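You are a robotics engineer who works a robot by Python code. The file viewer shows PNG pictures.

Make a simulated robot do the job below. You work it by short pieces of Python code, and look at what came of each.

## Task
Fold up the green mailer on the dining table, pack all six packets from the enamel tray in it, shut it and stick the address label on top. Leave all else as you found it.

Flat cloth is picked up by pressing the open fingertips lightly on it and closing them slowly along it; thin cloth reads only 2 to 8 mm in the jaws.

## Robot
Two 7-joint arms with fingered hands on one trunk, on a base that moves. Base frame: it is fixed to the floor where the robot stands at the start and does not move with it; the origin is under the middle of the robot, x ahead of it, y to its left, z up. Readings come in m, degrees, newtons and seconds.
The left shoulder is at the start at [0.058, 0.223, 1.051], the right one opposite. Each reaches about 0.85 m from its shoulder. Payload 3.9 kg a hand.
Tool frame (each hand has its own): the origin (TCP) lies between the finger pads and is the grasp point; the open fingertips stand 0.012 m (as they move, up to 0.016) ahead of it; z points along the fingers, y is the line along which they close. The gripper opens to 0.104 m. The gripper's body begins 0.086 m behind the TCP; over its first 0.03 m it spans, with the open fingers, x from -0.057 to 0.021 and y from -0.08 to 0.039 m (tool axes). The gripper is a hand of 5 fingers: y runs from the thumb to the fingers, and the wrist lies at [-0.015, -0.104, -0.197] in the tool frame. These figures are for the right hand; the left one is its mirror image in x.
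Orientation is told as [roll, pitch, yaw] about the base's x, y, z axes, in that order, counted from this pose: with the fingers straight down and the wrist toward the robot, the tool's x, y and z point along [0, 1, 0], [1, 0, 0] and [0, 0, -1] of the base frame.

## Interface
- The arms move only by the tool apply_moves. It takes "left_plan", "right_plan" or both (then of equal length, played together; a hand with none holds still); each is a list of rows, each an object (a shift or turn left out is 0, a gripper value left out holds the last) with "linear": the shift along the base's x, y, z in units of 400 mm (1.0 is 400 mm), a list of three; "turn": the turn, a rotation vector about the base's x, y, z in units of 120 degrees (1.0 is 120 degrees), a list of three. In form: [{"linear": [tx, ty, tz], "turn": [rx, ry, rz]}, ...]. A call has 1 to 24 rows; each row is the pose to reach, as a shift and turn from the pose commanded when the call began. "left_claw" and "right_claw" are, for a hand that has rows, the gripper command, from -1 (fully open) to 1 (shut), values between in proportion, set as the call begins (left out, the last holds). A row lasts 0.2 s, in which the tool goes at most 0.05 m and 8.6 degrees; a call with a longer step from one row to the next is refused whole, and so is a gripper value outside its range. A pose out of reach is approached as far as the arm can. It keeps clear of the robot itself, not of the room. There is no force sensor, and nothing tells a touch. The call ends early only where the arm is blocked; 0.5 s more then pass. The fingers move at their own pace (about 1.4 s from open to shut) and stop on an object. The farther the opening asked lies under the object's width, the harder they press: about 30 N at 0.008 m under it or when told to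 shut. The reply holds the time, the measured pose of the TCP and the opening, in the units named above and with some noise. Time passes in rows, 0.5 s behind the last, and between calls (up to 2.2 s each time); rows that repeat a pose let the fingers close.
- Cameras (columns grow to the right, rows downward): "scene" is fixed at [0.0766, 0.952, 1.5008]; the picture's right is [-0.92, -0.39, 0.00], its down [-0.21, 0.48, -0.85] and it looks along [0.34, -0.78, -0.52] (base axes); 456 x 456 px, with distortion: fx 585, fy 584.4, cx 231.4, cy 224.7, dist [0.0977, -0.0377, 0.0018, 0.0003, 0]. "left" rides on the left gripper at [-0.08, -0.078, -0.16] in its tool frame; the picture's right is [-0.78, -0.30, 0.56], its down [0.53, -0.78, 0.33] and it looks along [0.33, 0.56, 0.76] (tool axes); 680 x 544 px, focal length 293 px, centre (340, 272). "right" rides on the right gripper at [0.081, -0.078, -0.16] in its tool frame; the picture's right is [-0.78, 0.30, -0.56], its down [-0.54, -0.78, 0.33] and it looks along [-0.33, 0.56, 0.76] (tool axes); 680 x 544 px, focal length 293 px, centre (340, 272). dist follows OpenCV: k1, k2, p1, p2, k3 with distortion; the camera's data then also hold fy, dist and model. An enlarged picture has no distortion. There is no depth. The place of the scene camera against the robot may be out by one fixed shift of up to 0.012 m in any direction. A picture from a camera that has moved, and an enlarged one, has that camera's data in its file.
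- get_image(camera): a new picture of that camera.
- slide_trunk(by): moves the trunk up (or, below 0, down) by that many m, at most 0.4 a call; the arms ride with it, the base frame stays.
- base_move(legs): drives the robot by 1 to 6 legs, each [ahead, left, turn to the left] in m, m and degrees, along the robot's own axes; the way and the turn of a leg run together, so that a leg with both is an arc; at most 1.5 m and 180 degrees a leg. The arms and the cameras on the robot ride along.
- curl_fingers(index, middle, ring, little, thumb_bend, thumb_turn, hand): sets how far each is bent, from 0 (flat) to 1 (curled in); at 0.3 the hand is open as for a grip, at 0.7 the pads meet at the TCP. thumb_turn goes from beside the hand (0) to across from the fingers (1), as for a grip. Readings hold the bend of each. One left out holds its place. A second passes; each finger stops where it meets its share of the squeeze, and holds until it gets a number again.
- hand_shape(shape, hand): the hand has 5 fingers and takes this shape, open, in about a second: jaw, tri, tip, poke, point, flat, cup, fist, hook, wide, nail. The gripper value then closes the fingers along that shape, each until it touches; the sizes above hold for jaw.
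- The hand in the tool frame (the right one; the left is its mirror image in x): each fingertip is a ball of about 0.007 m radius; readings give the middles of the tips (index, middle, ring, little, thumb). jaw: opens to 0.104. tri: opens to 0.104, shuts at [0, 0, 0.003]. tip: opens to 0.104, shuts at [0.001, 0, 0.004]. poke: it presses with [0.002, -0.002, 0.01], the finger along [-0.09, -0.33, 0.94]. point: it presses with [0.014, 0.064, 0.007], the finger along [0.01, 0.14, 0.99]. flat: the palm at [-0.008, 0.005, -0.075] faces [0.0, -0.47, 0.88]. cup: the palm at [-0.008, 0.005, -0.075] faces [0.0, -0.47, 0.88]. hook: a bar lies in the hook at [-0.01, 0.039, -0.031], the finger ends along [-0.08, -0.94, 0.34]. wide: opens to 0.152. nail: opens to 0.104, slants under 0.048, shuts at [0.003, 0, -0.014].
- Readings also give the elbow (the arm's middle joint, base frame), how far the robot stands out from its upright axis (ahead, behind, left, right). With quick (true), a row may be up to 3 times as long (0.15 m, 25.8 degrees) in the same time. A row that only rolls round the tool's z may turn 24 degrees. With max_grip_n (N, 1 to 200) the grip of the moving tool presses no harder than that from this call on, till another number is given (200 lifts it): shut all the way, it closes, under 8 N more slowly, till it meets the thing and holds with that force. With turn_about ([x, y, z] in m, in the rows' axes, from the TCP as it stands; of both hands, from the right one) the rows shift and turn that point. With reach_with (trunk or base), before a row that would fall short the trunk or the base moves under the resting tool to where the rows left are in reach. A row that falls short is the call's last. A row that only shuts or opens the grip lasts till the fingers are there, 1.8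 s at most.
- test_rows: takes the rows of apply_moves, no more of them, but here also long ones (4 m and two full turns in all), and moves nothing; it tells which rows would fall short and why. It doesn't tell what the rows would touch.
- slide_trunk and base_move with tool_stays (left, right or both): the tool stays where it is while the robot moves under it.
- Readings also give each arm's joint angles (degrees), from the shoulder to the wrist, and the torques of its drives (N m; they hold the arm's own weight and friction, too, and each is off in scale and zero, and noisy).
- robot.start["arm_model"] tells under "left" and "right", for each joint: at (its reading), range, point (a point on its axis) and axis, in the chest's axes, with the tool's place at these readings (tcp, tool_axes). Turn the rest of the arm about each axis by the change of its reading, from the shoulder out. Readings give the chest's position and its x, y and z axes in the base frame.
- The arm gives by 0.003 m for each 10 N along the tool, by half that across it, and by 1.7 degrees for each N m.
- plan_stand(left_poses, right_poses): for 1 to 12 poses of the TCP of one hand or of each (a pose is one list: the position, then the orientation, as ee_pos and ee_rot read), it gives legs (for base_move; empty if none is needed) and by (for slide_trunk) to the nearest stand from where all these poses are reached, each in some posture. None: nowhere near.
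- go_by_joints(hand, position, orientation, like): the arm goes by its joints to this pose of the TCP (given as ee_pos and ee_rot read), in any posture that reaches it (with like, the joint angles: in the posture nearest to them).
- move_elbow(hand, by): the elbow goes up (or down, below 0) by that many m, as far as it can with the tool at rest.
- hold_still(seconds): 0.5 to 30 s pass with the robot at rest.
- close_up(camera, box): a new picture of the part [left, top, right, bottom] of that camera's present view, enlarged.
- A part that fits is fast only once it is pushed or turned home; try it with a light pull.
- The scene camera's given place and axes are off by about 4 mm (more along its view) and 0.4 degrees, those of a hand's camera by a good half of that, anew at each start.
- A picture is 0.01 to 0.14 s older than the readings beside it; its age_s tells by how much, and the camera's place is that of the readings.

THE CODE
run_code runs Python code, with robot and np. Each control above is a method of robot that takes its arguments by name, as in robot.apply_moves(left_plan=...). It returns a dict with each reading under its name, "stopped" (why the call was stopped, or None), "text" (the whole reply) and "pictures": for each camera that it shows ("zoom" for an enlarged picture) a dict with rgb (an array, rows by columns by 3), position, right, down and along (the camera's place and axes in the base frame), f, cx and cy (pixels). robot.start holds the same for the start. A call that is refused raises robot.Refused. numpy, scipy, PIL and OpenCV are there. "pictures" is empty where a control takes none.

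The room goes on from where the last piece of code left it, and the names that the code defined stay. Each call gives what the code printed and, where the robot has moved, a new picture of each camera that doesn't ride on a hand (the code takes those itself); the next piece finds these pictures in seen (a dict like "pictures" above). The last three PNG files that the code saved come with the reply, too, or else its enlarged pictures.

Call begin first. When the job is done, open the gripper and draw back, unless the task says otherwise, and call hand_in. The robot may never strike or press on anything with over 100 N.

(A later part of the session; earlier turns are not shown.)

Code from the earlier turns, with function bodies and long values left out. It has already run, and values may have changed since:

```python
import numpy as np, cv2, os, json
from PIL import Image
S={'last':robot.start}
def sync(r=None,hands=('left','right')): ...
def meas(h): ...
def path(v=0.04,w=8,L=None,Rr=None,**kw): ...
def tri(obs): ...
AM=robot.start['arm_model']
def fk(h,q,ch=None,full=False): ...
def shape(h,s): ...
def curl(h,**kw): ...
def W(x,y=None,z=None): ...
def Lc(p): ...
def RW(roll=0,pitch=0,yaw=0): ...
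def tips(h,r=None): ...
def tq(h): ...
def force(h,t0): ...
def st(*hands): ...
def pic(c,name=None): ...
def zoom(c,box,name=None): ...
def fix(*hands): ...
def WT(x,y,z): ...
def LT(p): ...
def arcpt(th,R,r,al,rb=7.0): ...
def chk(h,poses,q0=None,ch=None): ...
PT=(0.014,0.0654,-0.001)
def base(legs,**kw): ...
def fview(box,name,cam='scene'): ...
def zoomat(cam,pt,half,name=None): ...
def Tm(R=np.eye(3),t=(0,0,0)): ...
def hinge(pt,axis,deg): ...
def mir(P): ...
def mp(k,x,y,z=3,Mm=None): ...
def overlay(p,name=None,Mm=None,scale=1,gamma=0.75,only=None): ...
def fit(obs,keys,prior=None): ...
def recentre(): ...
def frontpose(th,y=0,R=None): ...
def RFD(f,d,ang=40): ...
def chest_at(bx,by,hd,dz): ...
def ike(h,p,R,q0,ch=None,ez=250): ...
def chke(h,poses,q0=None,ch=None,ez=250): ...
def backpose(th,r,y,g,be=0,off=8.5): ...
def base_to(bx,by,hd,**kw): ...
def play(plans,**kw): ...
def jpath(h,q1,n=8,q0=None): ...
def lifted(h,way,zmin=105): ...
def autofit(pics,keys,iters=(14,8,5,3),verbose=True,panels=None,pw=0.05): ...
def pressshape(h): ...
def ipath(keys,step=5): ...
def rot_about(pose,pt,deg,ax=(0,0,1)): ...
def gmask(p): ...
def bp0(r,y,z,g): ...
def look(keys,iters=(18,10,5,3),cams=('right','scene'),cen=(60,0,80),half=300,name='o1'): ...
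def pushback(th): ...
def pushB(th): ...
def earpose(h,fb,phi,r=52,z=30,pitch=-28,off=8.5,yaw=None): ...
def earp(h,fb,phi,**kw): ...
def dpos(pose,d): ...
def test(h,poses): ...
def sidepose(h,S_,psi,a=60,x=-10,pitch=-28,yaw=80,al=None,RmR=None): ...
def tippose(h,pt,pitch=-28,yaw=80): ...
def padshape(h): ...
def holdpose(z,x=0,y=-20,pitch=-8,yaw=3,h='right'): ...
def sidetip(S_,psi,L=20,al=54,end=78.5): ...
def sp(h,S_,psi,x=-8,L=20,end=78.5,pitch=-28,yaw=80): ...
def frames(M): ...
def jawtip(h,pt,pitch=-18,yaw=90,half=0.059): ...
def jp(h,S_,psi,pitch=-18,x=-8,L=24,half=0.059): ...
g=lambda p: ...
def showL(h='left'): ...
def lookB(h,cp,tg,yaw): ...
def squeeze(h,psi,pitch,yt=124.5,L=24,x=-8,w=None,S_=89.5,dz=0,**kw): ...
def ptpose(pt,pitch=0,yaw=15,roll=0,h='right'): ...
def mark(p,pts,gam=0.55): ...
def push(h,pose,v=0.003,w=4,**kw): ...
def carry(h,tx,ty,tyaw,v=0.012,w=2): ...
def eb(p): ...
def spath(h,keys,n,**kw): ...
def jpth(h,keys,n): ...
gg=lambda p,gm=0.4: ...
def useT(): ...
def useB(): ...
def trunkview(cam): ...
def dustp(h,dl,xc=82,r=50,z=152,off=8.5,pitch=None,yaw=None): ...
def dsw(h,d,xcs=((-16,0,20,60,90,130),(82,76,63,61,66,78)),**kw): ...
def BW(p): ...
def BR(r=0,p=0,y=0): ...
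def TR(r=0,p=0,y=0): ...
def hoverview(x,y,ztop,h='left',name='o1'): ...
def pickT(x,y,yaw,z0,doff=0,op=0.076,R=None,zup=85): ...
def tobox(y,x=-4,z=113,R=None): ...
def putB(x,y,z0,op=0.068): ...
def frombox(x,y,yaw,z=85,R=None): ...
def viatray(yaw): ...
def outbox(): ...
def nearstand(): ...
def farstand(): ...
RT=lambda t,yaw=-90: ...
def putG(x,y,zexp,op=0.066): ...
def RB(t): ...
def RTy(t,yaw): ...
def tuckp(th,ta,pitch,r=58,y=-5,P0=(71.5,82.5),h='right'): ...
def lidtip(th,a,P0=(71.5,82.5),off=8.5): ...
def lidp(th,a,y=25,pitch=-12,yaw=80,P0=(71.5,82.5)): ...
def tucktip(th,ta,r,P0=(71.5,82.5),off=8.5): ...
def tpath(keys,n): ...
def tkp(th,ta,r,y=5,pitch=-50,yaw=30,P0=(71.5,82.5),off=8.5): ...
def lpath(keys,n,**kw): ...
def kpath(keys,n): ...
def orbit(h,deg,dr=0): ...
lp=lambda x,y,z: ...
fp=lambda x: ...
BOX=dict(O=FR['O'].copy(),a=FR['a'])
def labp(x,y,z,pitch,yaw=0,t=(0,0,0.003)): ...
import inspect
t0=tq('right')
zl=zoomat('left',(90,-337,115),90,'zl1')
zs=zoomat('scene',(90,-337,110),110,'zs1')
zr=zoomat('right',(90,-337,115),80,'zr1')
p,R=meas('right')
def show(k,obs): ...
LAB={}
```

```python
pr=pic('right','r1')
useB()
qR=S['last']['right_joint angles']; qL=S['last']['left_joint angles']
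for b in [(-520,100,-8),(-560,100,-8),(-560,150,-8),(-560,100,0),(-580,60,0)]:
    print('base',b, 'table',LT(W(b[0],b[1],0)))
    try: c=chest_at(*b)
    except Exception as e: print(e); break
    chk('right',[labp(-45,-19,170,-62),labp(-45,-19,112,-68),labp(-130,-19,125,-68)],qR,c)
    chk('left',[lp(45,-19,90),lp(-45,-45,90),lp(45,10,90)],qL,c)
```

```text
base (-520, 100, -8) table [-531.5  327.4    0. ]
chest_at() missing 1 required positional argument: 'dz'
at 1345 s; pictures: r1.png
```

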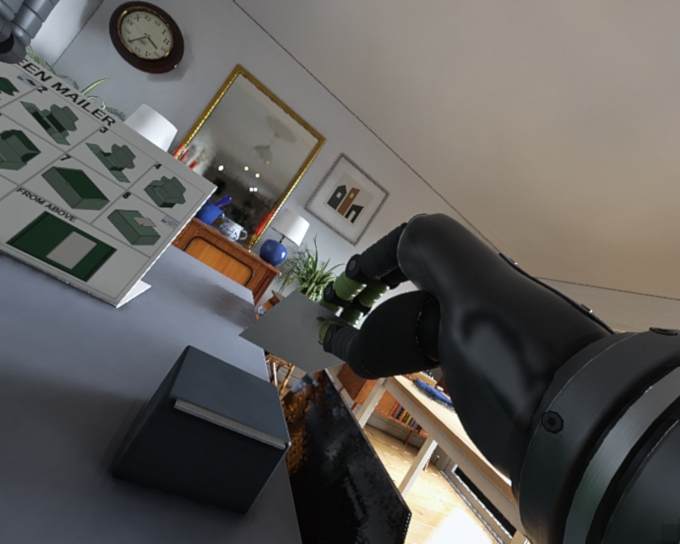

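```python
for b in [(-520,100,-8),(-560,100,-8),(-560,150,-8),(-560,100,0),(-560,40,0)]:
    print('base',b, 'table',LT(W(b[0],b[1],0)))
    c=chest_at(*b,1.195)
    chk('right',[labp(-45,-19,170,-62),labp(-45,-19,112,-68),labp(-130,-19,125,-68)],qR,c)
    chk('left',[lp(45,-19,90),lp(-45,-45,90),lp(45,10,90)],qL,c)
print(AM['right']['range'])
```

```text
base (-520, 100, -8) table [-531.5  327.4    0. ]
   [-47.6 -19.  171.4] [ 14.  25. -52. 113. -69. -48.  85.] 31 0.0 elbow [-475.3 -255.4  139.7]
   [-47.8 -19.  113.1] [ 15.  25. -60.  99. -90. -53. 110.] 45 0.0 elbow [-470.  -255.9  141. ]
   [-132.8  -19.   126.1] [  6.  31. -63. 112. -93. -59. 105.] 32 0.0 elbow [-526.3 -280.1  146.6]
   [47.8 46.2 75.4] [ 53.  18. -50.  64.  82. -58. -51.] 41 0.0 elbow [-206.2  369.6  244.1]
   [-42.2  20.2  75.4] [ 44.  22. -52.  87.  69. -56. -32.] 45 0.0 elbow [-240.1  399.2  212.5]
   [47.8 75.2 75.4] [ 51.  20. -46.  66.  81. -61. -53.] 43 0.0 elbow [-214.9  386.   237.4]
base (-560, 100, -8) table [-571.2  332.1    0. ]
   [-47.6 -19.  171.4] [ 19.  22. -51. 107. -66. -46.  86.] 37 0.0 elbow [-485.9 -245.6  142.6]
   [-47.8 -19.  113.1] [ 20.  22. -60.  92. -88. -51. 112.] 45 0.0 elbow [-480.4 -245.2  144.1]
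   [-132.8  -19.   126.1] [ 11.  29. -61. 107. -90. -57. 106.] 37 0.0 elbow [-538.3 -271.7  144.1]
   [47.8 46.2 75.4] [ 58.  12. -47.  47.  85. -60. -61.] 35 0.0 elbow [-228.4  333.6  264.9]
   [-42.2  20.2  75.4] [ 48.  19. -50.  77.  73. -57. -39.] 42 0.0 elbow [-265.1  378.2  222.3]
   [47.8 75.2 75.4] [ 56.  15. -44.  50.  84. -62. -62.] 38 0.0 elbow [-234.3  351.9  257.8]
base (-560, 150, -8) table [-565.4  381.7    0. ]
   [-47.6 -19.  171.4] [ 18.  29. -48. 108. -65. -42.  91.] 36 0.0 elbow [-500.6 -231.   156.2]
   [-47.8 -19.  113.1] [ 19.  29. -57.  94. -89. -49. 117.] 50 0.0 elbow [-494.2 -226.9  155.6]
   [-132.8  -19.   126.1] [  9.  36. -58. 109. -90. -54. 112.] 35 0.0 elbow [-552.9 -255.5  162.8]
   [47.8 46.2 75.4] [ 61.   5. -48.  40.  83. -57. -61.] 28 0.0 elbow [-223.3  341.   275.9]
   [-42.2  20.2  75.4] [ 50.  12. -52.  71.  70. -55. -37.] 35 0.0 elbow [-256.6  386.7  225.1]
   [47.8 75.2 75.4] [ 58.   8. -44.  45.  81. -60. -61.] 31 0.0 elbow [-228.4  362.7  264.6]
base (-560, 100, 0) table [-571.2  332.1    0. ]
   [-47.6 -19.  171.4] [ 14.  29. -47. 112. -67. -51.  87.] 32 0.0 elbow [-465.5 -265.2  149. ]
   [-47.8 -19.  113.1] [ 15.  28. -55.  97. -87. -56. 110.] 47 0.0 elbow [-462.8 -260.6  147.4]
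   [-132.8  -19.   126.1] [  5.  33. -57. 111. -90. -62. 105.] 33 0.0 elbow [-515.9 -286.2  151.4]
   [47.8 46.2 75.4] [ 65.  -4. -46.  26.  86. -62. -73.] 19 0.0 elbow [-243.4  289.9  299.3]
   [-42.2  20.2  75.4] [ 51.   8. -51.  67.  74. -59. -46.] 31 0.0 elbow [-287.   354.5  227.4]
   [47.8 75.2 75.4] [ 63.   0. -43.  31.  83. -64. -72.] 23 0.0 elbow [-247.2  313.5  287.3]
base (-560, 40, 0) table [-578.2  272.5    0. ]
   [-47.6 -19.  171.4] [ 17.  19. -52. 108. -69. -54.  83.] 36 0.0 elbow [-449.3 -276.   133.5]
   [-47.8 -19.  113.1] [ 18.  20. -59.  93. -87. -58. 106.] 43 0.0 elbow [-446.2 -276.5  134.6]
   [-132.8  -19.   126.1] [  8.  24. -62. 107. -91. -64.  99.] 37 0.0 elbow [-498.8 -299.3  130.7]
   [47.8 46.2 75.4] [ 62.   5. -46.  35.  87. -65. -73.] 28 0.0 elbow [-249.4  279.6  283.4]
   [-42.2  20.2  75.4] [ 49.  16. -49.  72.  78. -62. -49.] 39 0.0 elbow [-298.6  339.   224.6]
   [47.8 75.2 75.4] [ 61.   8. -43.  37.  86. -68. -74.] 31 0.0 elbow [-253.4  296.8  278.3]
[[-66.0, 170.0], [-23.0, 147.0], [-147.0, 147.0], [2.0, 144.0], [-164.0, 164.0], [-115.0, 115.0], [-172.0, 172.0]]
at 1345 s; pictures: none, as the robot has not moved
```

```python
base_to(-520,100,-8); sync(); st()
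print(S['last']['stopped'])
pr=pic('right','r1'); pl=pic('left','l1')
```

```text
base [-0.1081, 0.4329, -22.3] None chest [-551.2  103.1  433.6]
L tcp [-31.2  44.5 187.8] rpy [ -0.1 -15.  -81.9] err [0. 0. 0.] w 0.0 bend [1.0, 1.0, 1.0, 1.0, 0.86, 0.85] q [ 54  26 -49  92  80 -63 -30]
R tcp [ -61.9 -179.3  194.7] rpy [ -0.  -58.2  -7. ] err [0. 0. 0.] w 0.0 bend [0.7, 0.71, 1.0, 1.0, 0.71, 1.0] q [  9  47 -38 122 -53 -48  89]
None
at 1349 s; pictures: scene, r1.png, l1.png
```

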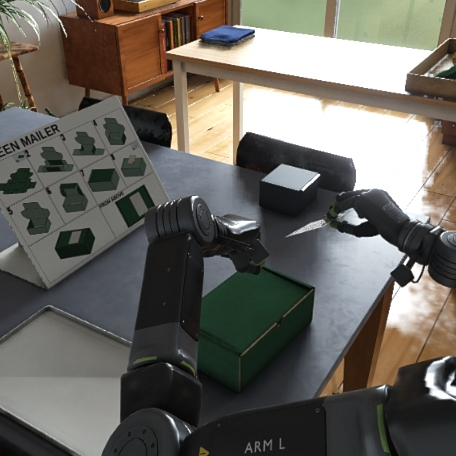

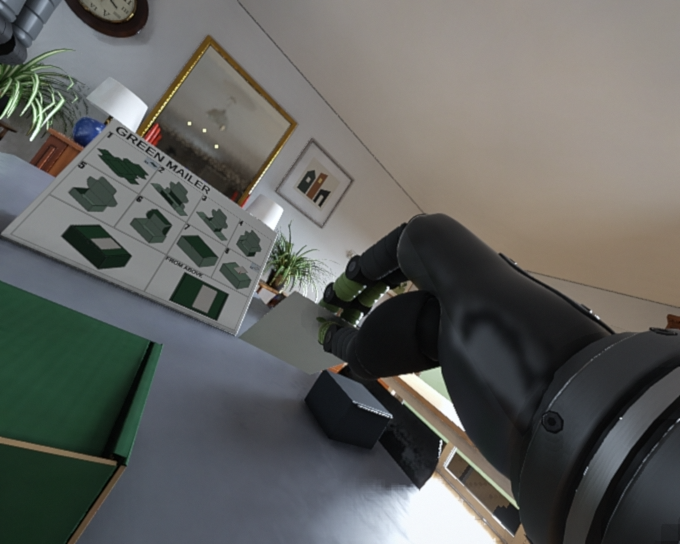

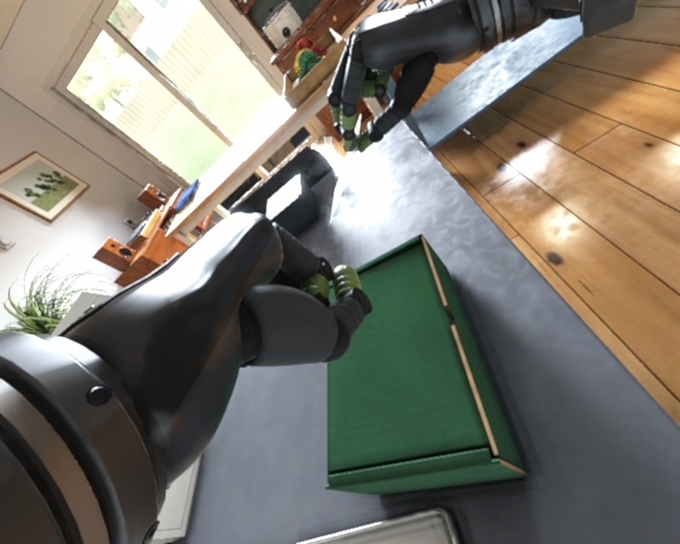

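```python
path(L=[(W(48,175,175),RW(0,-15,-80))],v=0.025)
shape('left','point'); print(PT, S['last']['left_fingertips'])
path(Rr=[labp(-50,-100,190,-62),labp(-42,-17,175,-65)],v=0.015); fix('right','left'); st(); print(tips('left')[0])
pr=pic('right','r1'); pl=pic('left','l1')
```

```text
(0.014, 0.0654, -0.001) [[-0.0135, 0.0632, -0.0009], [0.0104, -0.009, -0.0522], [0.0251, -0.0108, -0.056], [0.0373, -0.0103, -0.0613], [-0.0185, 0.0336, -0.0269]]
L tcp [ 47.6 173.9 174.1] rpy [  0.2 -14.9 -79.9] err [-0.4 -1.1 -0.9] w 0.0 bend [0.29, 1.0, 1.0, 1.0, 0.98, 0.87] q [ 55  33 -41  74  92 -70 -52]
R tcp [-46.1 -17.  175.4] rpy [  0.  -65.3  -0. ] err [-1.4  0.  -0.9] w 0.0004 bend [0.71, 0.71, 1.0, 1.0, 0.71, 1.0] q [ 13  24 -50 111 -74 -46  89]
[ 43.8 111.9 190.1]
at 1357 s; pictures: scene, r1.png, l1.png
```

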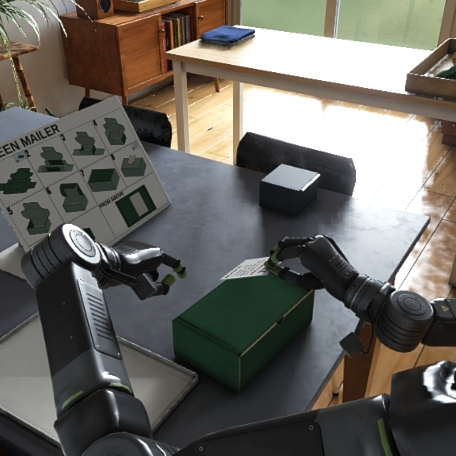

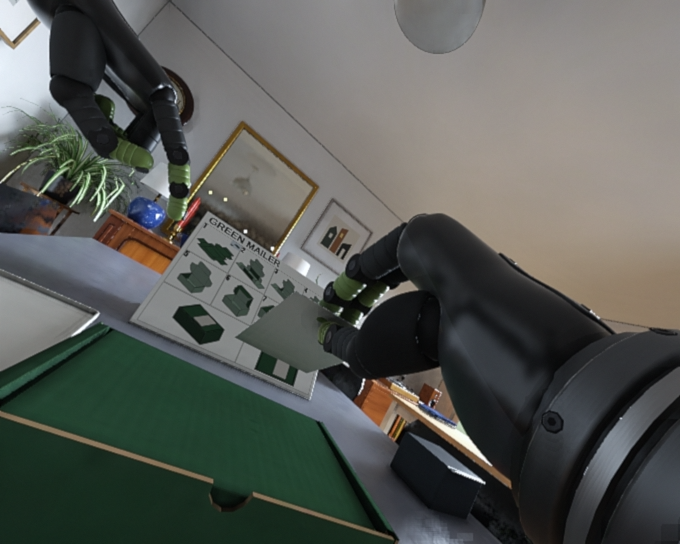

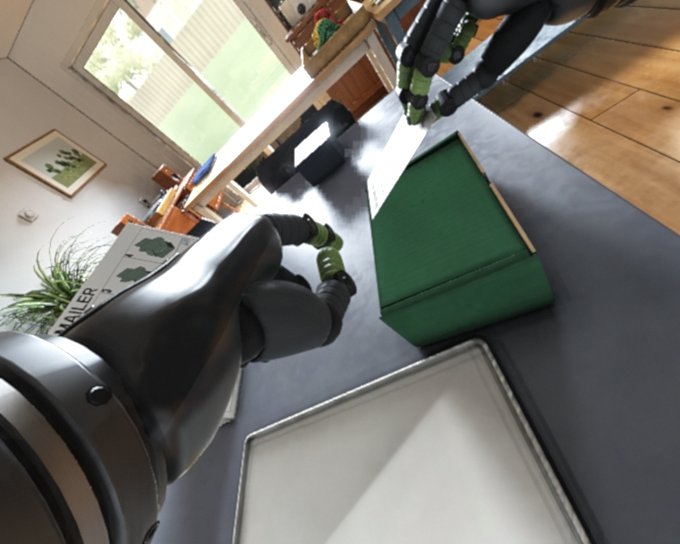

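```python
zl=zoom('left',[335,100,585,330],'zl1'); zr=zoom('right',[80,270,380,510],'zr1'); zs=zoom('scene',[165,225,335,395],'zs1')
```

```text
at 1357 s; pictures: zl1.png, zr1.png, zs1.png
```

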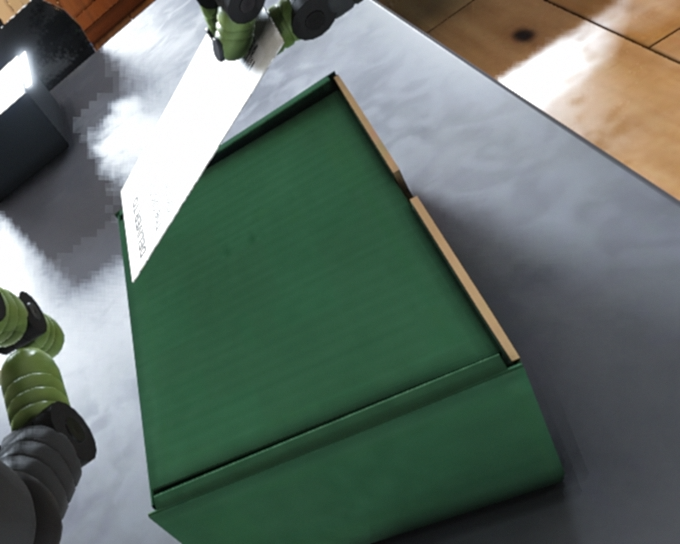

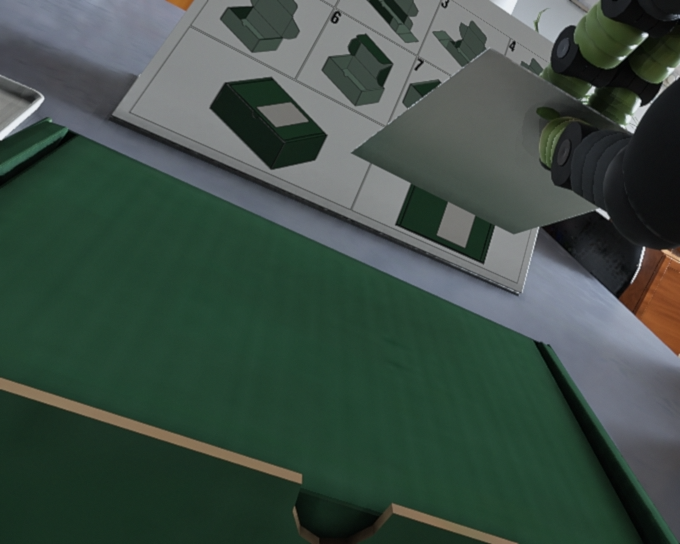

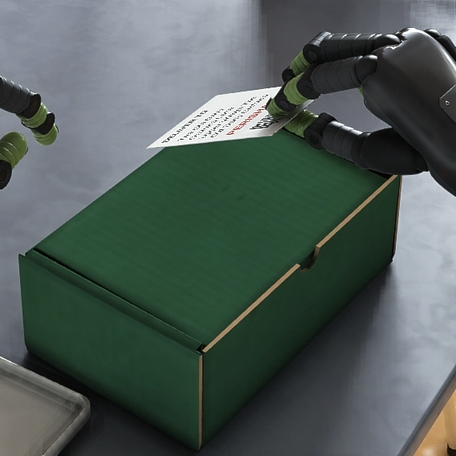

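```python
p,R=meas('right')
show('lab farL',[(zr,351,152),(zl,133,282)]); show('lab farL',[(zr,351,152),(zl,133,282),(zs,147,148)])
show('lab farR',[(zr,514,233),(zl,120,193)]); show('lab farR',[(zr,514,233),(zl,120,193),(zs,220,94)])
show('lab nearL',[(zr,491,48),(zl,283,44)])
show('wall backL',[(zr,49,118),(zl,149,515)]); show('wall backL',[(zr,49,118),(zl,149,515),(zs,20,254)])
show('lid backL',[(zr,76,136),(zl,153,493)]); show('lid backL',[(zr,76,136),(zl,153,493),(zs,35,247)])
show('wall backR',[(zr,549,345),(zl,116,215)])
show('notchL',[(zr,302,478),(zl,414,198)]); show('notchL',[(zr,302,478),(zl,414,198),(zs,300,264)])
show('notchR',[(zr,393,507),(zl,396,172)]); show('notchR',[(zr,393,507),(zl,396,172),(zs,317,245)])
show('frontL',[(zl,515,360),(zs,204,350)]); show('frontR',[(zl,335,75),(zs,397,174)]);
```

```text
lab farL [ 43.9  19.2 125.1] tool [ 36.2  -8.1 102.8] [array([-1.9,  1. ]), array([-0.9, -1.4])]
lab farL [ 43.1  18.8 125.3] tool [ 35.8  -8.3 101.9] [array([-0.5,  1.5]), array([ 0.3, -3.2]), array([-2.1,  0.6])]
lab farR [ 44.8 -57.5 125.4] tool [-40.5  -7.5 103.5] [array([-2.6,  1.6]), array([-1.1, -2.1])]
lab farR [ 43.4 -58.4 125.6] tool [-41.5  -7.8 102.1] [array([0.5, 3.1]), array([ 0.7, -4.9]), array([-4.1,  0.9])]
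lab nearL [-54.8  19.5 181.3] tool [ 36.5   1.7 -10.4] [array([-4.6,  2.8]), array([-1.3, -4.1])]
wall backL [ 72.  113.7  83.2] tool [130.7 -34.4 145.9] [array([-0.9,  0.2]), array([-0.4, -0.5])]
wall backL [ 70.9 113.2  83.8] tool [130.1 -34.3 144.6] [array([0.7, 0. ]), array([ 0.9, -3.2]), array([-2.2,  1.1])]
lid backL [ 69.5 102.8  82. ] tool [119.8 -36.5 144.1] [array([-1.3,  0.3]), array([-0.6, -0.7])]
lid backL [ 68.4 102.1  82.9] tool [119.1 -36.2 142.7] [array([ 1.2, -0.1]), array([ 0.4, -3.8]), array([-2.4,  1.8])]
wall backR [  72.2 -115.1   82.1] tool [-98.1 -35.3 146.5] [array([-2.4,  1.6]), array([-1. , -1.8])]
notchL [-72.8   9.5  81.2] tool [ 26.5 -96.8  15.1] [array([-3.3,  2.1]), array([-1.1, -1.2])]
notchL [-73.3   9.   81.5] tool [ 26.  -96.7  14.5] [array([-0.1,  3.1]), array([-0.5, -3.1]), array([-1.9,  1.1])]
notchR [-72.4 -13.1  80.8] tool [  3.9 -96.9  15.7] [array([-3.5,  2.5]), array([-1.1, -1.5])]
notchR [-72.3 -13.4  81.2] tool [  3.5 -96.5  15.6] [array([-1.2,  1.1]), array([-1.9, -2.3]), array([-0.4,  1.6])]
frontL [-72.7 107.4  81.1] tool [124.4 -96.8  15.3] [array([-1.6, -4.2]), array([-1.5,  2.1])]
frontR [ -72.7 -110.9   81.5] tool [-93.9 -96.4  15.1] [array([0.7, 0.6]), array([-0. , -0.7])]
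at 1357 s; pictures: none, as the robot has not moved
```

```python
def tcpR(x,y,z,pitch): return (W(x,y,z),RW(0,pitch,0))
path(Rr=[tcpR(-34.5,-17.5,136,-68)],L=[lp(45,60,150)],v=0.008); fix('right'); st()
p,R=meas('right'); print('far edge pred',Lc(p+R@np.array([0.036,-0.008,0.103])),Lc(p+R@np.array([-0.0405,-0.008,0.103])))
zl=zoomat('left',(0,-19,95),95,'zl1'); zr=zoomat('right',(50,-19,90),90,'zr1'); zs=zoomat('scene',(0,-19,90),110,'zs1')
```

```text
L tcp [ 45.2 125.4 132.4] rpy [  0.2 -12.3 -79.8] err [-2.5  0.2 -3. ] w 0.0 bend [0.29, 1.0, 1.0, 1.0, 0.98, 0.87] q [ 54  27 -45  71  86 -66 -51]
R tcp [-35.6 -18.3 135.9] rpy [ -0.6 -68.    0.5] err [-1.1 -0.8 -0.1] w 0.0004 bend [0.71, 0.71, 1.0, 1.0, 0.71, 1.0] q [ 14  23 -53 100 -88 -47 105]
far edge pred [56.9 17.4 89.8] [ 56.8 -59.1  90.1]
at 1360 s; pictures: scene, zl1.png, zr1.png, zs1.png
```

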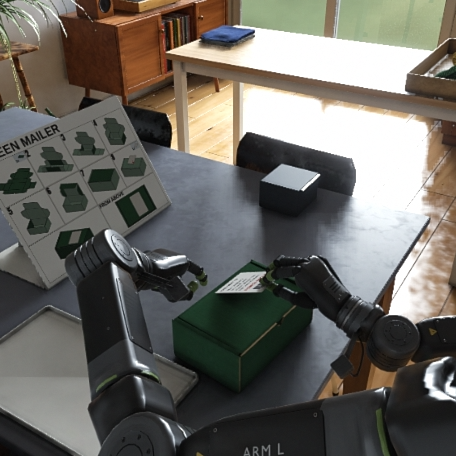

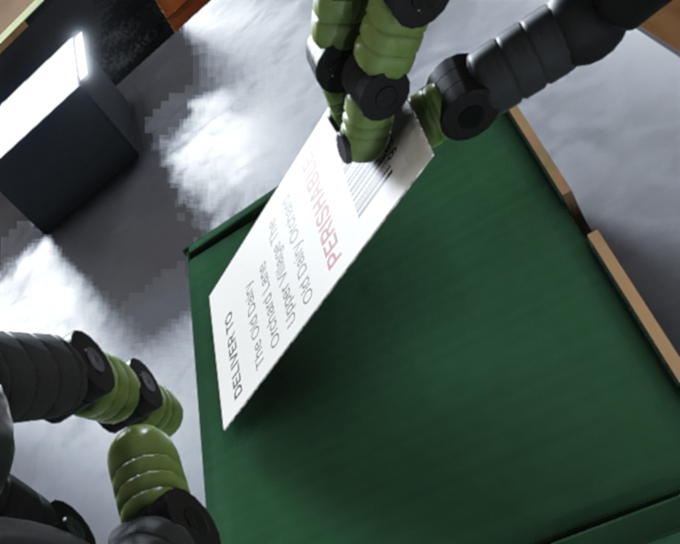

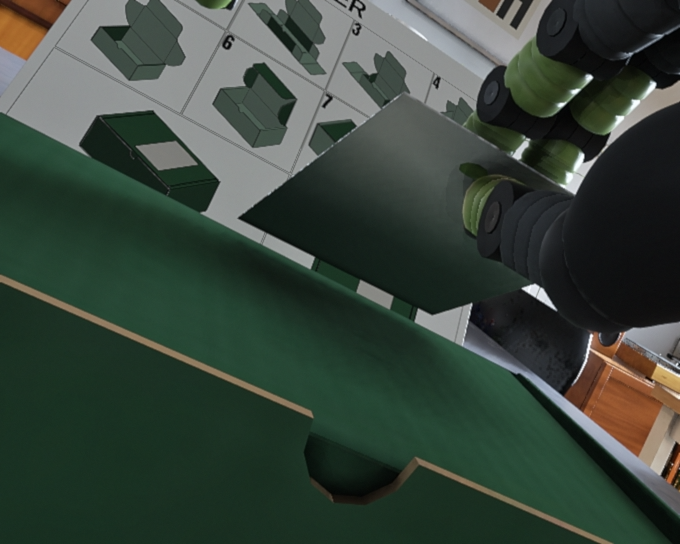

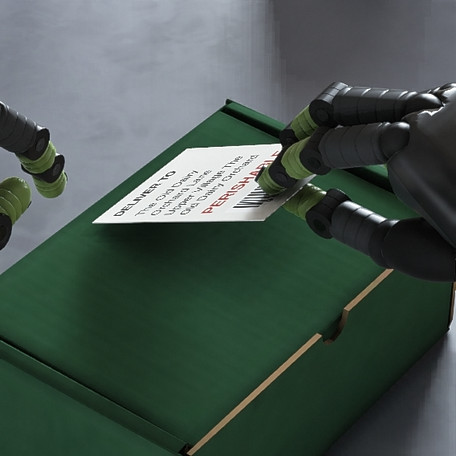

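```python
show('lab farL',[(zr,238,218),(zl,224,432)]); show('lab farR',[(zr,434,314),(zl,209,297)]); show('nearL',[(zr,404,92),(zl,434,154)])
show('wall backR',[(zr,523,376),(zl,184,250)]); show('notchL',[(zr,313,414),(zl,593,232)]); show('notchR',[(zr,416,459),(zl,572,197)]);
```

```text
lab farL [57.3 18.1 88.7] tool [ 36.7  -8.8 103.8] [array([-2.2,  0.7]), array([-0.9, -1.7])]
lab farR [ 57.2 -58.7  90. ] tool [-40.1  -7.9 103.3] [array([-2.2,  1. ]), array([-0.7, -1.9])]
nearL [-45.2  18.7 140.5] tool [ 37.    0.8 -10.7] [array([-3.1,  1.4]), array([-0.7, -2.9])]
wall backR [  71.9 -112.1   83.6] tool [-93.4  -8.6 119.5] [array([ 0., -0.]), array([0., 0.])]
notchL [-72.3   9.7  81.6] tool [ 28.2 -64.  -13.7] [array([-3.1,  1.4]), array([-0.8, -1.7])]
notchR [-72.8 -11.4  81.1] tool [  7.1 -64.8 -14. ] [array([-7.7,  3.8]), array([-1.6, -4.5])]
at 1360 s; pictures: none, as the robot has not moved
```

```python
t0=tq('right')
ways=[tcpR(-34.2,-17.0,128.5,-68)]+[tcpR(58.6-103.4*np.cos(np.radians(a)),-17.0,81.5+103.4*np.sin(np.radians(a)),pt) for a,pt in ((23,-68.7),(19.5,-69.4),(16,-70))]
path(Rr=ways,v=0.003); st('right'); print(tips('right'),force('right',t0))
zl=zoomat('left',(0,-19,95),95,'zl1'); zr=zoomat('right',(30,-19,90),90,'zr1'); zs=zoomat('scene',(0,-19,90),110,'zs1')
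```

```text
R tcp [-41.8 -16.4 109. ] rpy [  0.7 -70.1  -0.6] err [-1.   0.6 -1. ] w 0.0004 bend [0.71, 0.71, 1.0, 1.0, 0.71, 1.0] q [ 14  22 -55  94 -96 -51 114]
[[ -37.    -7.   112.2]
 [ -38.2  -26.3  112.5]
 [-104.   -41.3  125.9]
 [-108.9  -53.8  128.3]
 [ -42.4  -16.4  102.4]] [ 1.4  0.2 -0.5]
at 1363 s; pictures: scene, zl1.png, zr1.png, zs1.png
```

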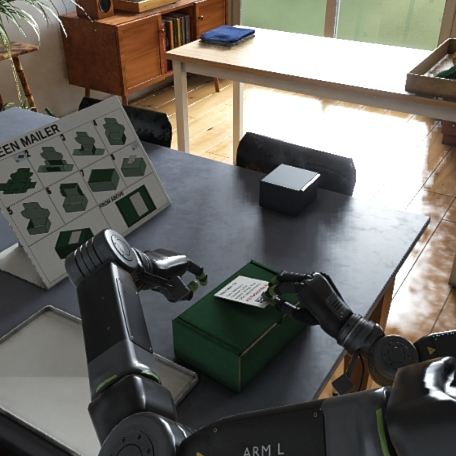

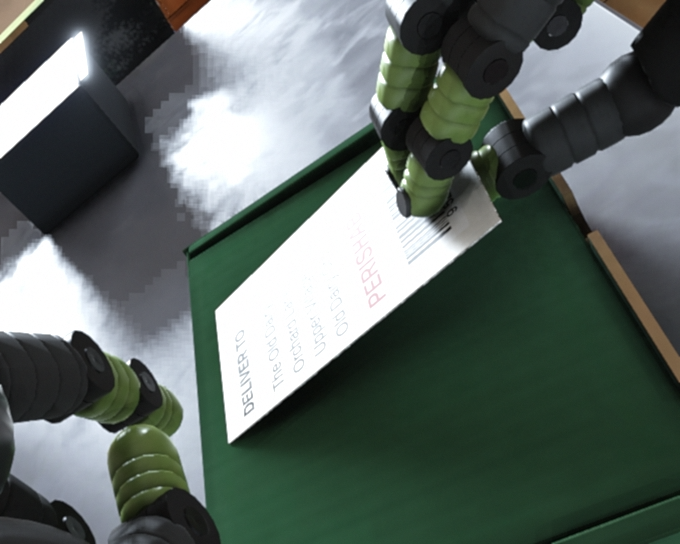

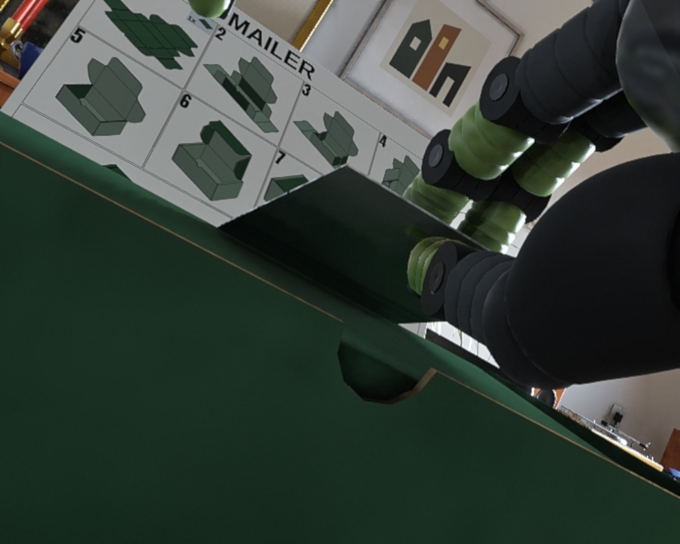

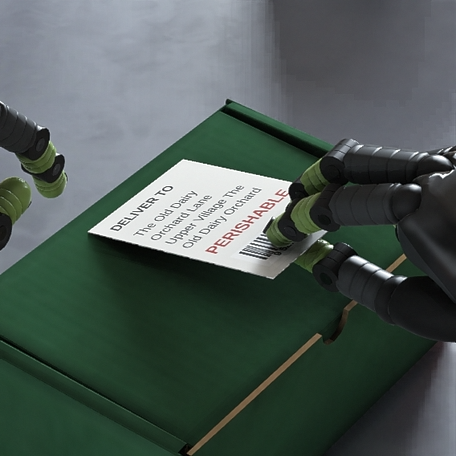

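```python
path(L=[lp(48,-19,125),lp(48,-19,104)],v=0.012); fix('left'); print(tips('left')[0])
tL=tq('left'); tR=tq('right')
for z in (97,92,88,85):
    push('left',lp(48,-19,z),v=0.003); print(z,tips('left')[0],force('left',tL),force('right',tR))
zl=zoomat('left',(0,-19,90),95,'zl1'); zr=zoomat('right',(30,-19,90),90,'zr1'); zs=zoomat('scene',(0,-19,90),110,'zs1')
```

```text
[ 45.7 -17.  104.3]
97 [ 44.9 -18.7  96. ] [-0.2  1.5  0.8] [-0.9 -0.   0. ]
92 [ 45.3 -17.3  92. ] [0.2 1.2 2.2] [-0.1  0.  -0.4]
88 [ 46.2 -18.3  90.6] [0.3 1.6 5.1] [-0.2 -0.3 -0.7]
85 [ 47.9 -17.7  90.9] [-0.6  1.4  9. ] [ 0.8 -0.3 -1.3]
at 1369 s; pictures: scene, zl1.png, zr1.png, zs1.png
```

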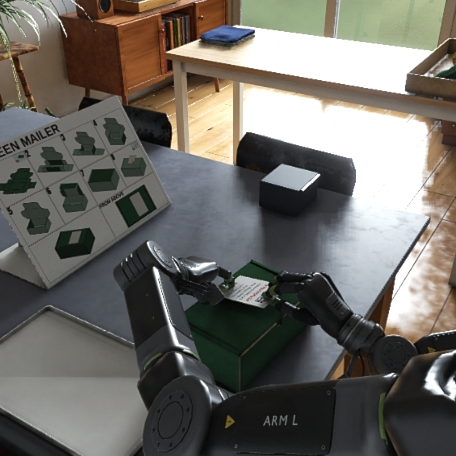

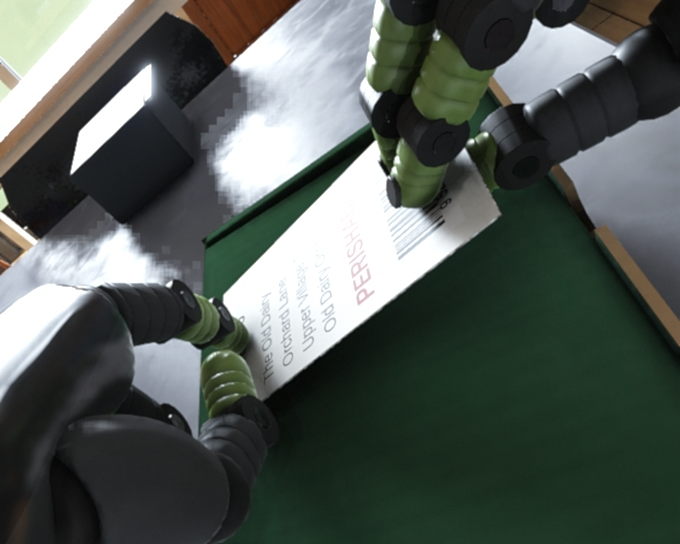

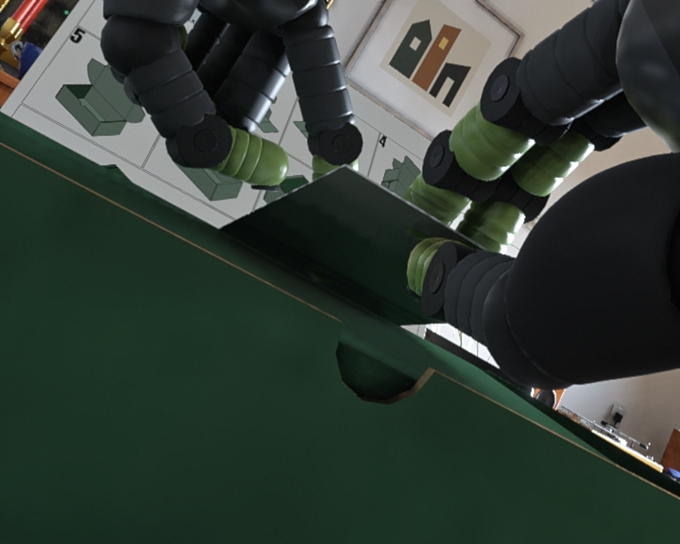

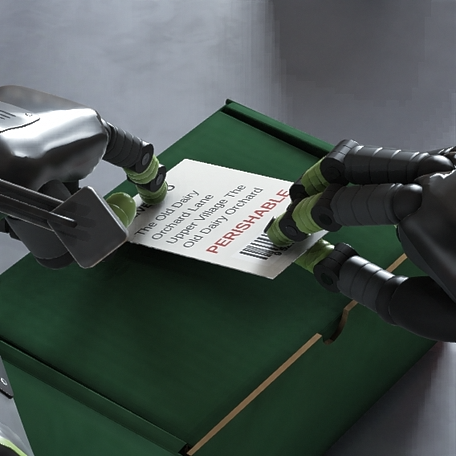

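```python
curl('right',index=0.58,middle=0.58,thumb_bend=0.67); print(tips('right'))
path(Rr=[tcpR(-52,-17,108.5,-70),tcpR(-66,-17,109,-70)],v=0.004); st(); print(tips('right'),force('right',tR),force('left',tL))
zl=zoomat('left',(0,-19,90),95,'zl1'); zr=zoomat('right',(0,-19,90),70,'zr1'); zs=zoomat('scene',(0,-19,90),110,'zs1')
```

```text
[[ -35.4   -8.2  118.9]
 [ -35.4  -24.6  119.1]
 [-104.5  -41.1  126.6]
 [-109.3  -53.6  129. ]
 [ -43.7  -14.7   98.8]]
L tcp [50.1 45.8 75.2] rpy [  0.  -12.9 -79.9] err [-0.7 -0.5  4.8] w 0.0001 bend [0.3, 1.0, 1.0, 1.0, 0.98, 0.87] q [ 54  15 -49  58  83 -58 -55]
R tcp [-66.8 -17.5 108.1] rpy [  0.7 -70.1  -0.6] err [-0.8 -0.5 -0.9] w 0.021 bend [0.57, 0.57, 1.0, 1.0, 0.67, 1.0] q [ 10  24 -56  98 -97 -52 114]
[[ -55.4   -9.9  129. ]
 [ -54.8  -26.7  129.7]
 [-129.   -42.4  125. ]
 [-133.8  -55.   127.4]
 [ -68.1  -18.5   96.8]] [0.8 0.2 0.2] [ 0.1 -0.1  7.1]
at 1373 s; pictures: scene, zl1.png, zr1.png, zs1.png
```

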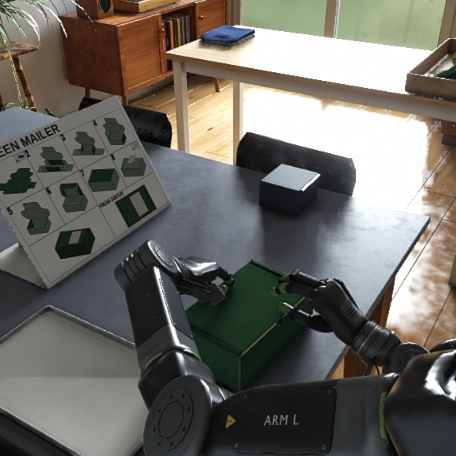

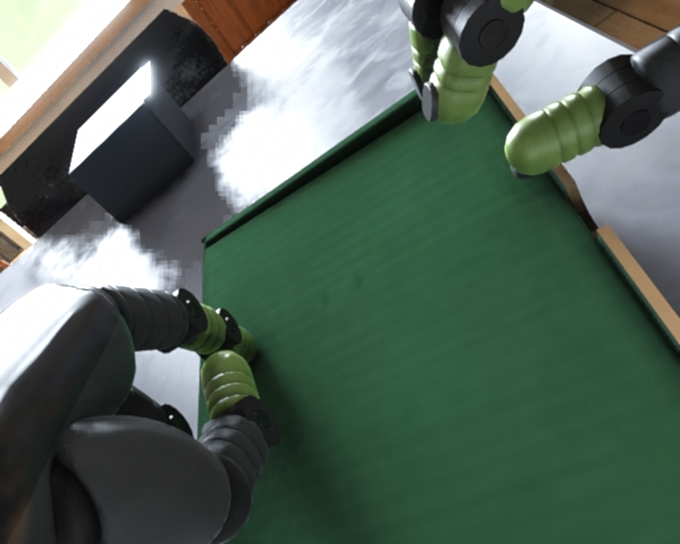

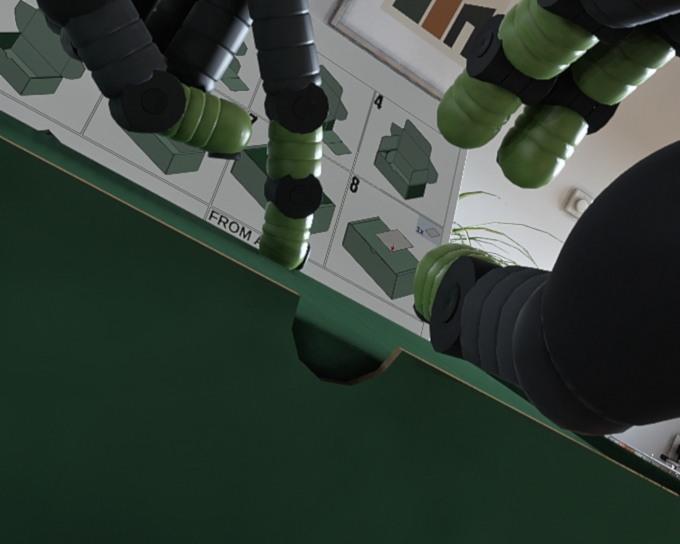

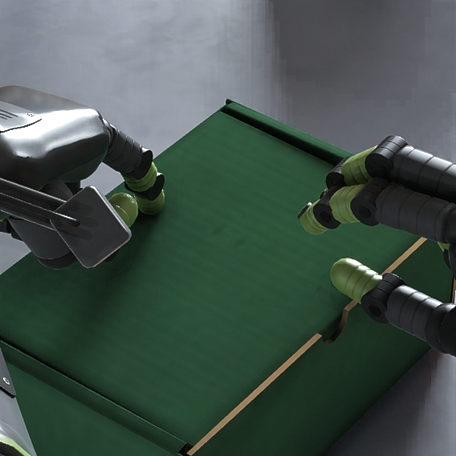

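```python
push('left',lp(48,-19,93),v=0.002); push('left',lp(48,-19,110),v=0.006); print(tips('left')[0])
zl=zoomat('left',(0,-19,85),95,'zl1'); pl=pic('left','l1'); zs=zoomat('scene',(0,-19,85),140,'zs1')
```

```text
[ 46.2 -16.7 109.4]
at 1376 s; pictures: scene, zl1.png, l1.png, zs1.png
```

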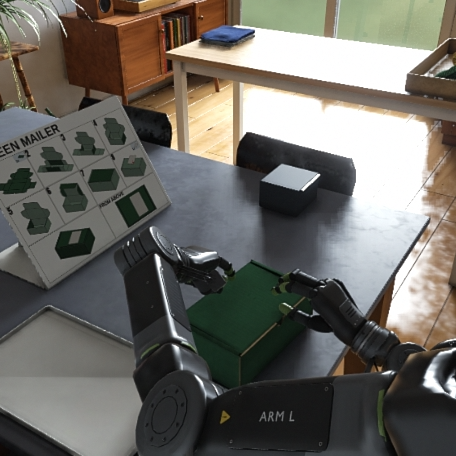

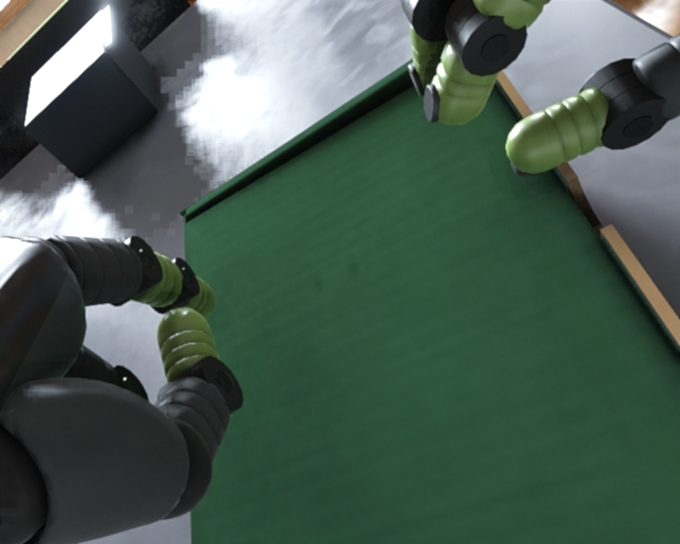

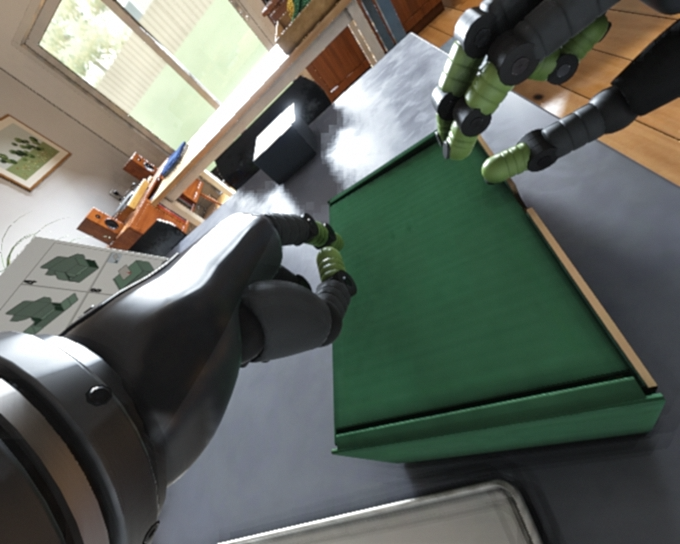

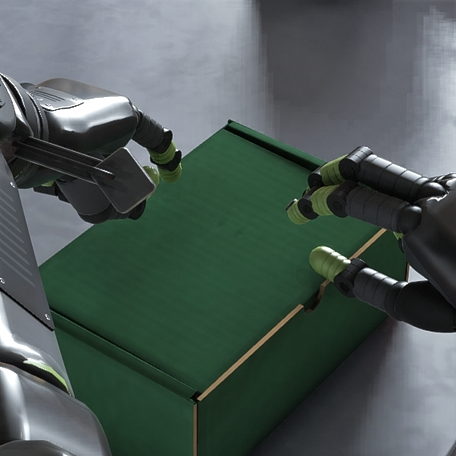

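```python
path(Rr=[tcpR(-100,-25,125,-68),tcpR(-90,-110,230,-40)],L=[lp(48,0,150),(W(60,150,230),RW(0,-5,-75))],v=0.02)
pl=pic('left','l1'); pr=pic('right','r1'); zs=zoom('scene',[120,180,400,456],'zs1')
```

```text
at 1379 s; pictures: scene, l1.png, r1.png, zs1.png
```

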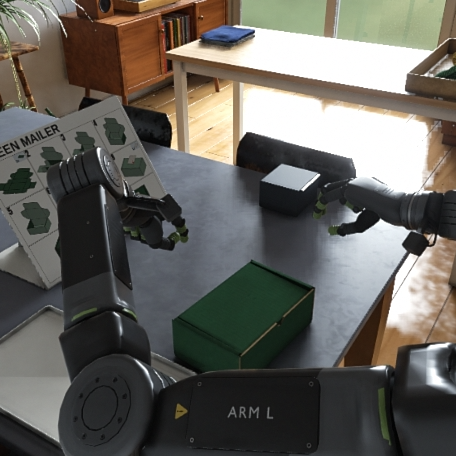

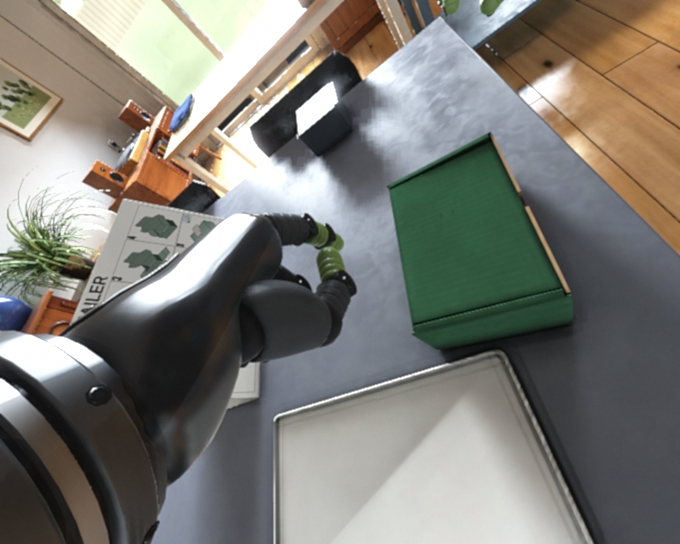

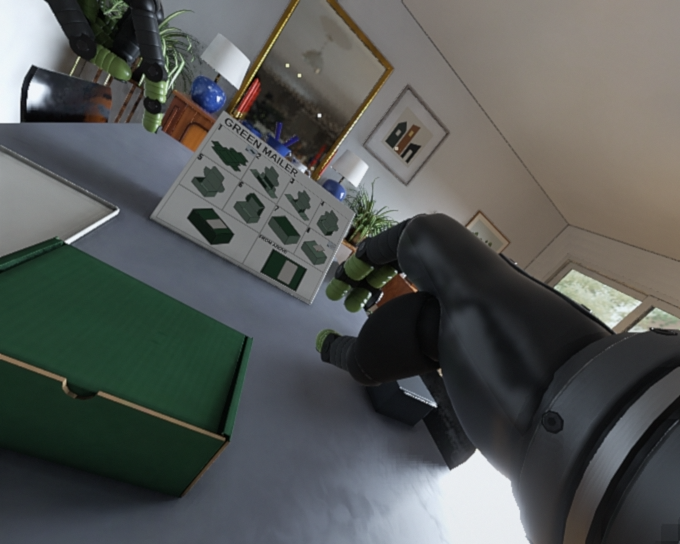

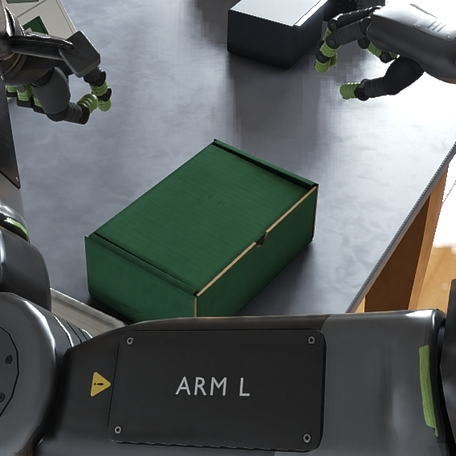

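```python
zl=zoomat('left',(0,-19,82),75,'zl1'); zr=zoomat('right',(0,-19,82),60,'zr1'); zs=zoom('scene',[0,0,456,456],'zs1')
def stretch(p,name):
    im=p['rgb'].astype(float); lo,hi=np.percentile(im[...,1],[2,90]); Image.fromarray(np.clip((im-lo*0.8)/(hi*1.2-lo*0.8)*255,0,255).astype(np.uint8)).save(name+'.png')
stretch(zl,'zl1'); stretch(zr,'zr1')
```

```text
at 1379 s; pictures: zs1.png, zl1.png, zr1.png
```

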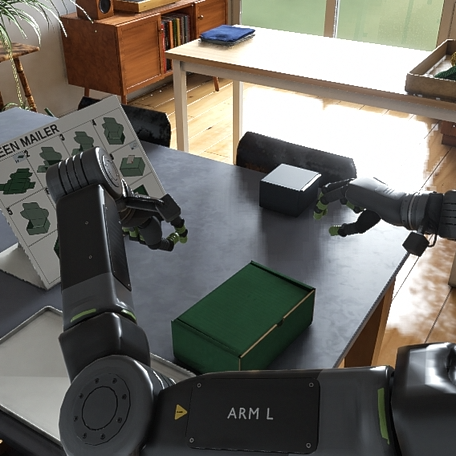

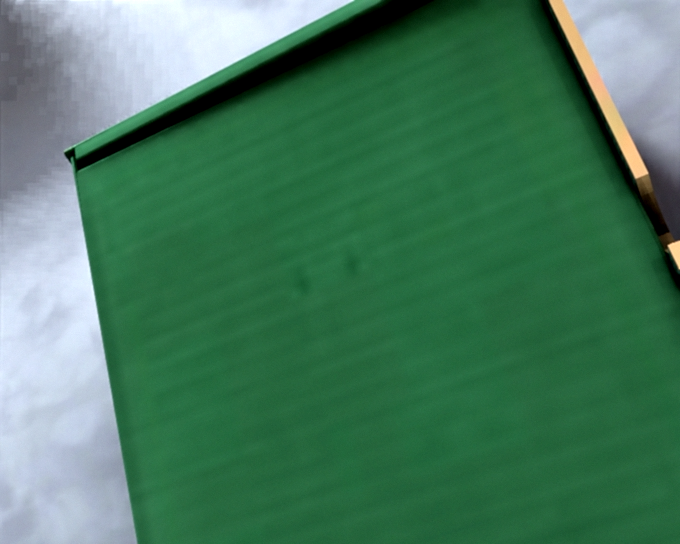

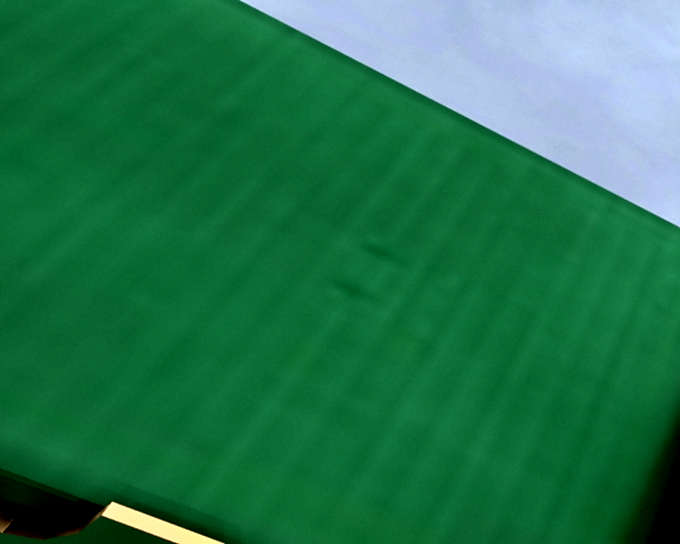

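```python
pA=(W(-140,-200,300),RW(0,25,10)); pB=(W(60,150,330),RW(0,20,-40))
test('right',[pA]); test('left',[pB])
chk('right',[pA],S['last']['right_joint angles']); chk('left',[pB],S['last']['left_joint angles'])
```

```text
every row is in reach
every row is in reach
   [-140. -200.  300.] [  71.   48.  -45.  106.   77. -111.   30.] 4 0.0 elbow [-351.5 -380.1  368.1]
   [ 60. 150. 330.] [ 88.  17. -57.  61.  69. -99.   5.] 16 0.0 elbow [-159.5  364.8  425.1]
at 1379 s; pictures: scene
```

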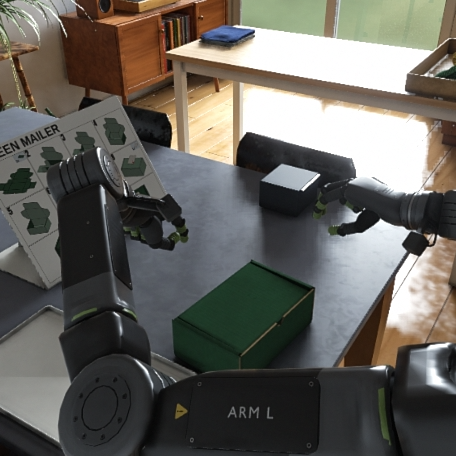

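```python
shape('right','fist')
pA=(W(-110,-200,220),RW(0,15,10)); pB=(W(70,130,290),RW(0,12,-40))
path(L=[pB],Rr=[pA],v=0.025); st()
pl=pic('left','l1'); pr=pic('right','r1')
```

```text
L tcp [ 70.2 129.3 290.1] rpy [  0.3  12.2 -39.9] err [ 0.2 -0.7  0.1] w 0.0 bend [0.29, 1.0, 1.0, 1.0, 0.98, 0.87] q [ 81  20 -56  70  65 -90   8]
R tcp [-110.9 -201.7  219. ] rpy [ 0.1 15.  10.3] err [-0.9 -1.7 -1. ] w 0.0957 bend [1.0, 1.0, 1.0, 1.0, 0.87, 0.85] q [ 55  50 -41 110  63 -96  26]
at 1383 s; pictures: scene, l1.png, r1.png
```

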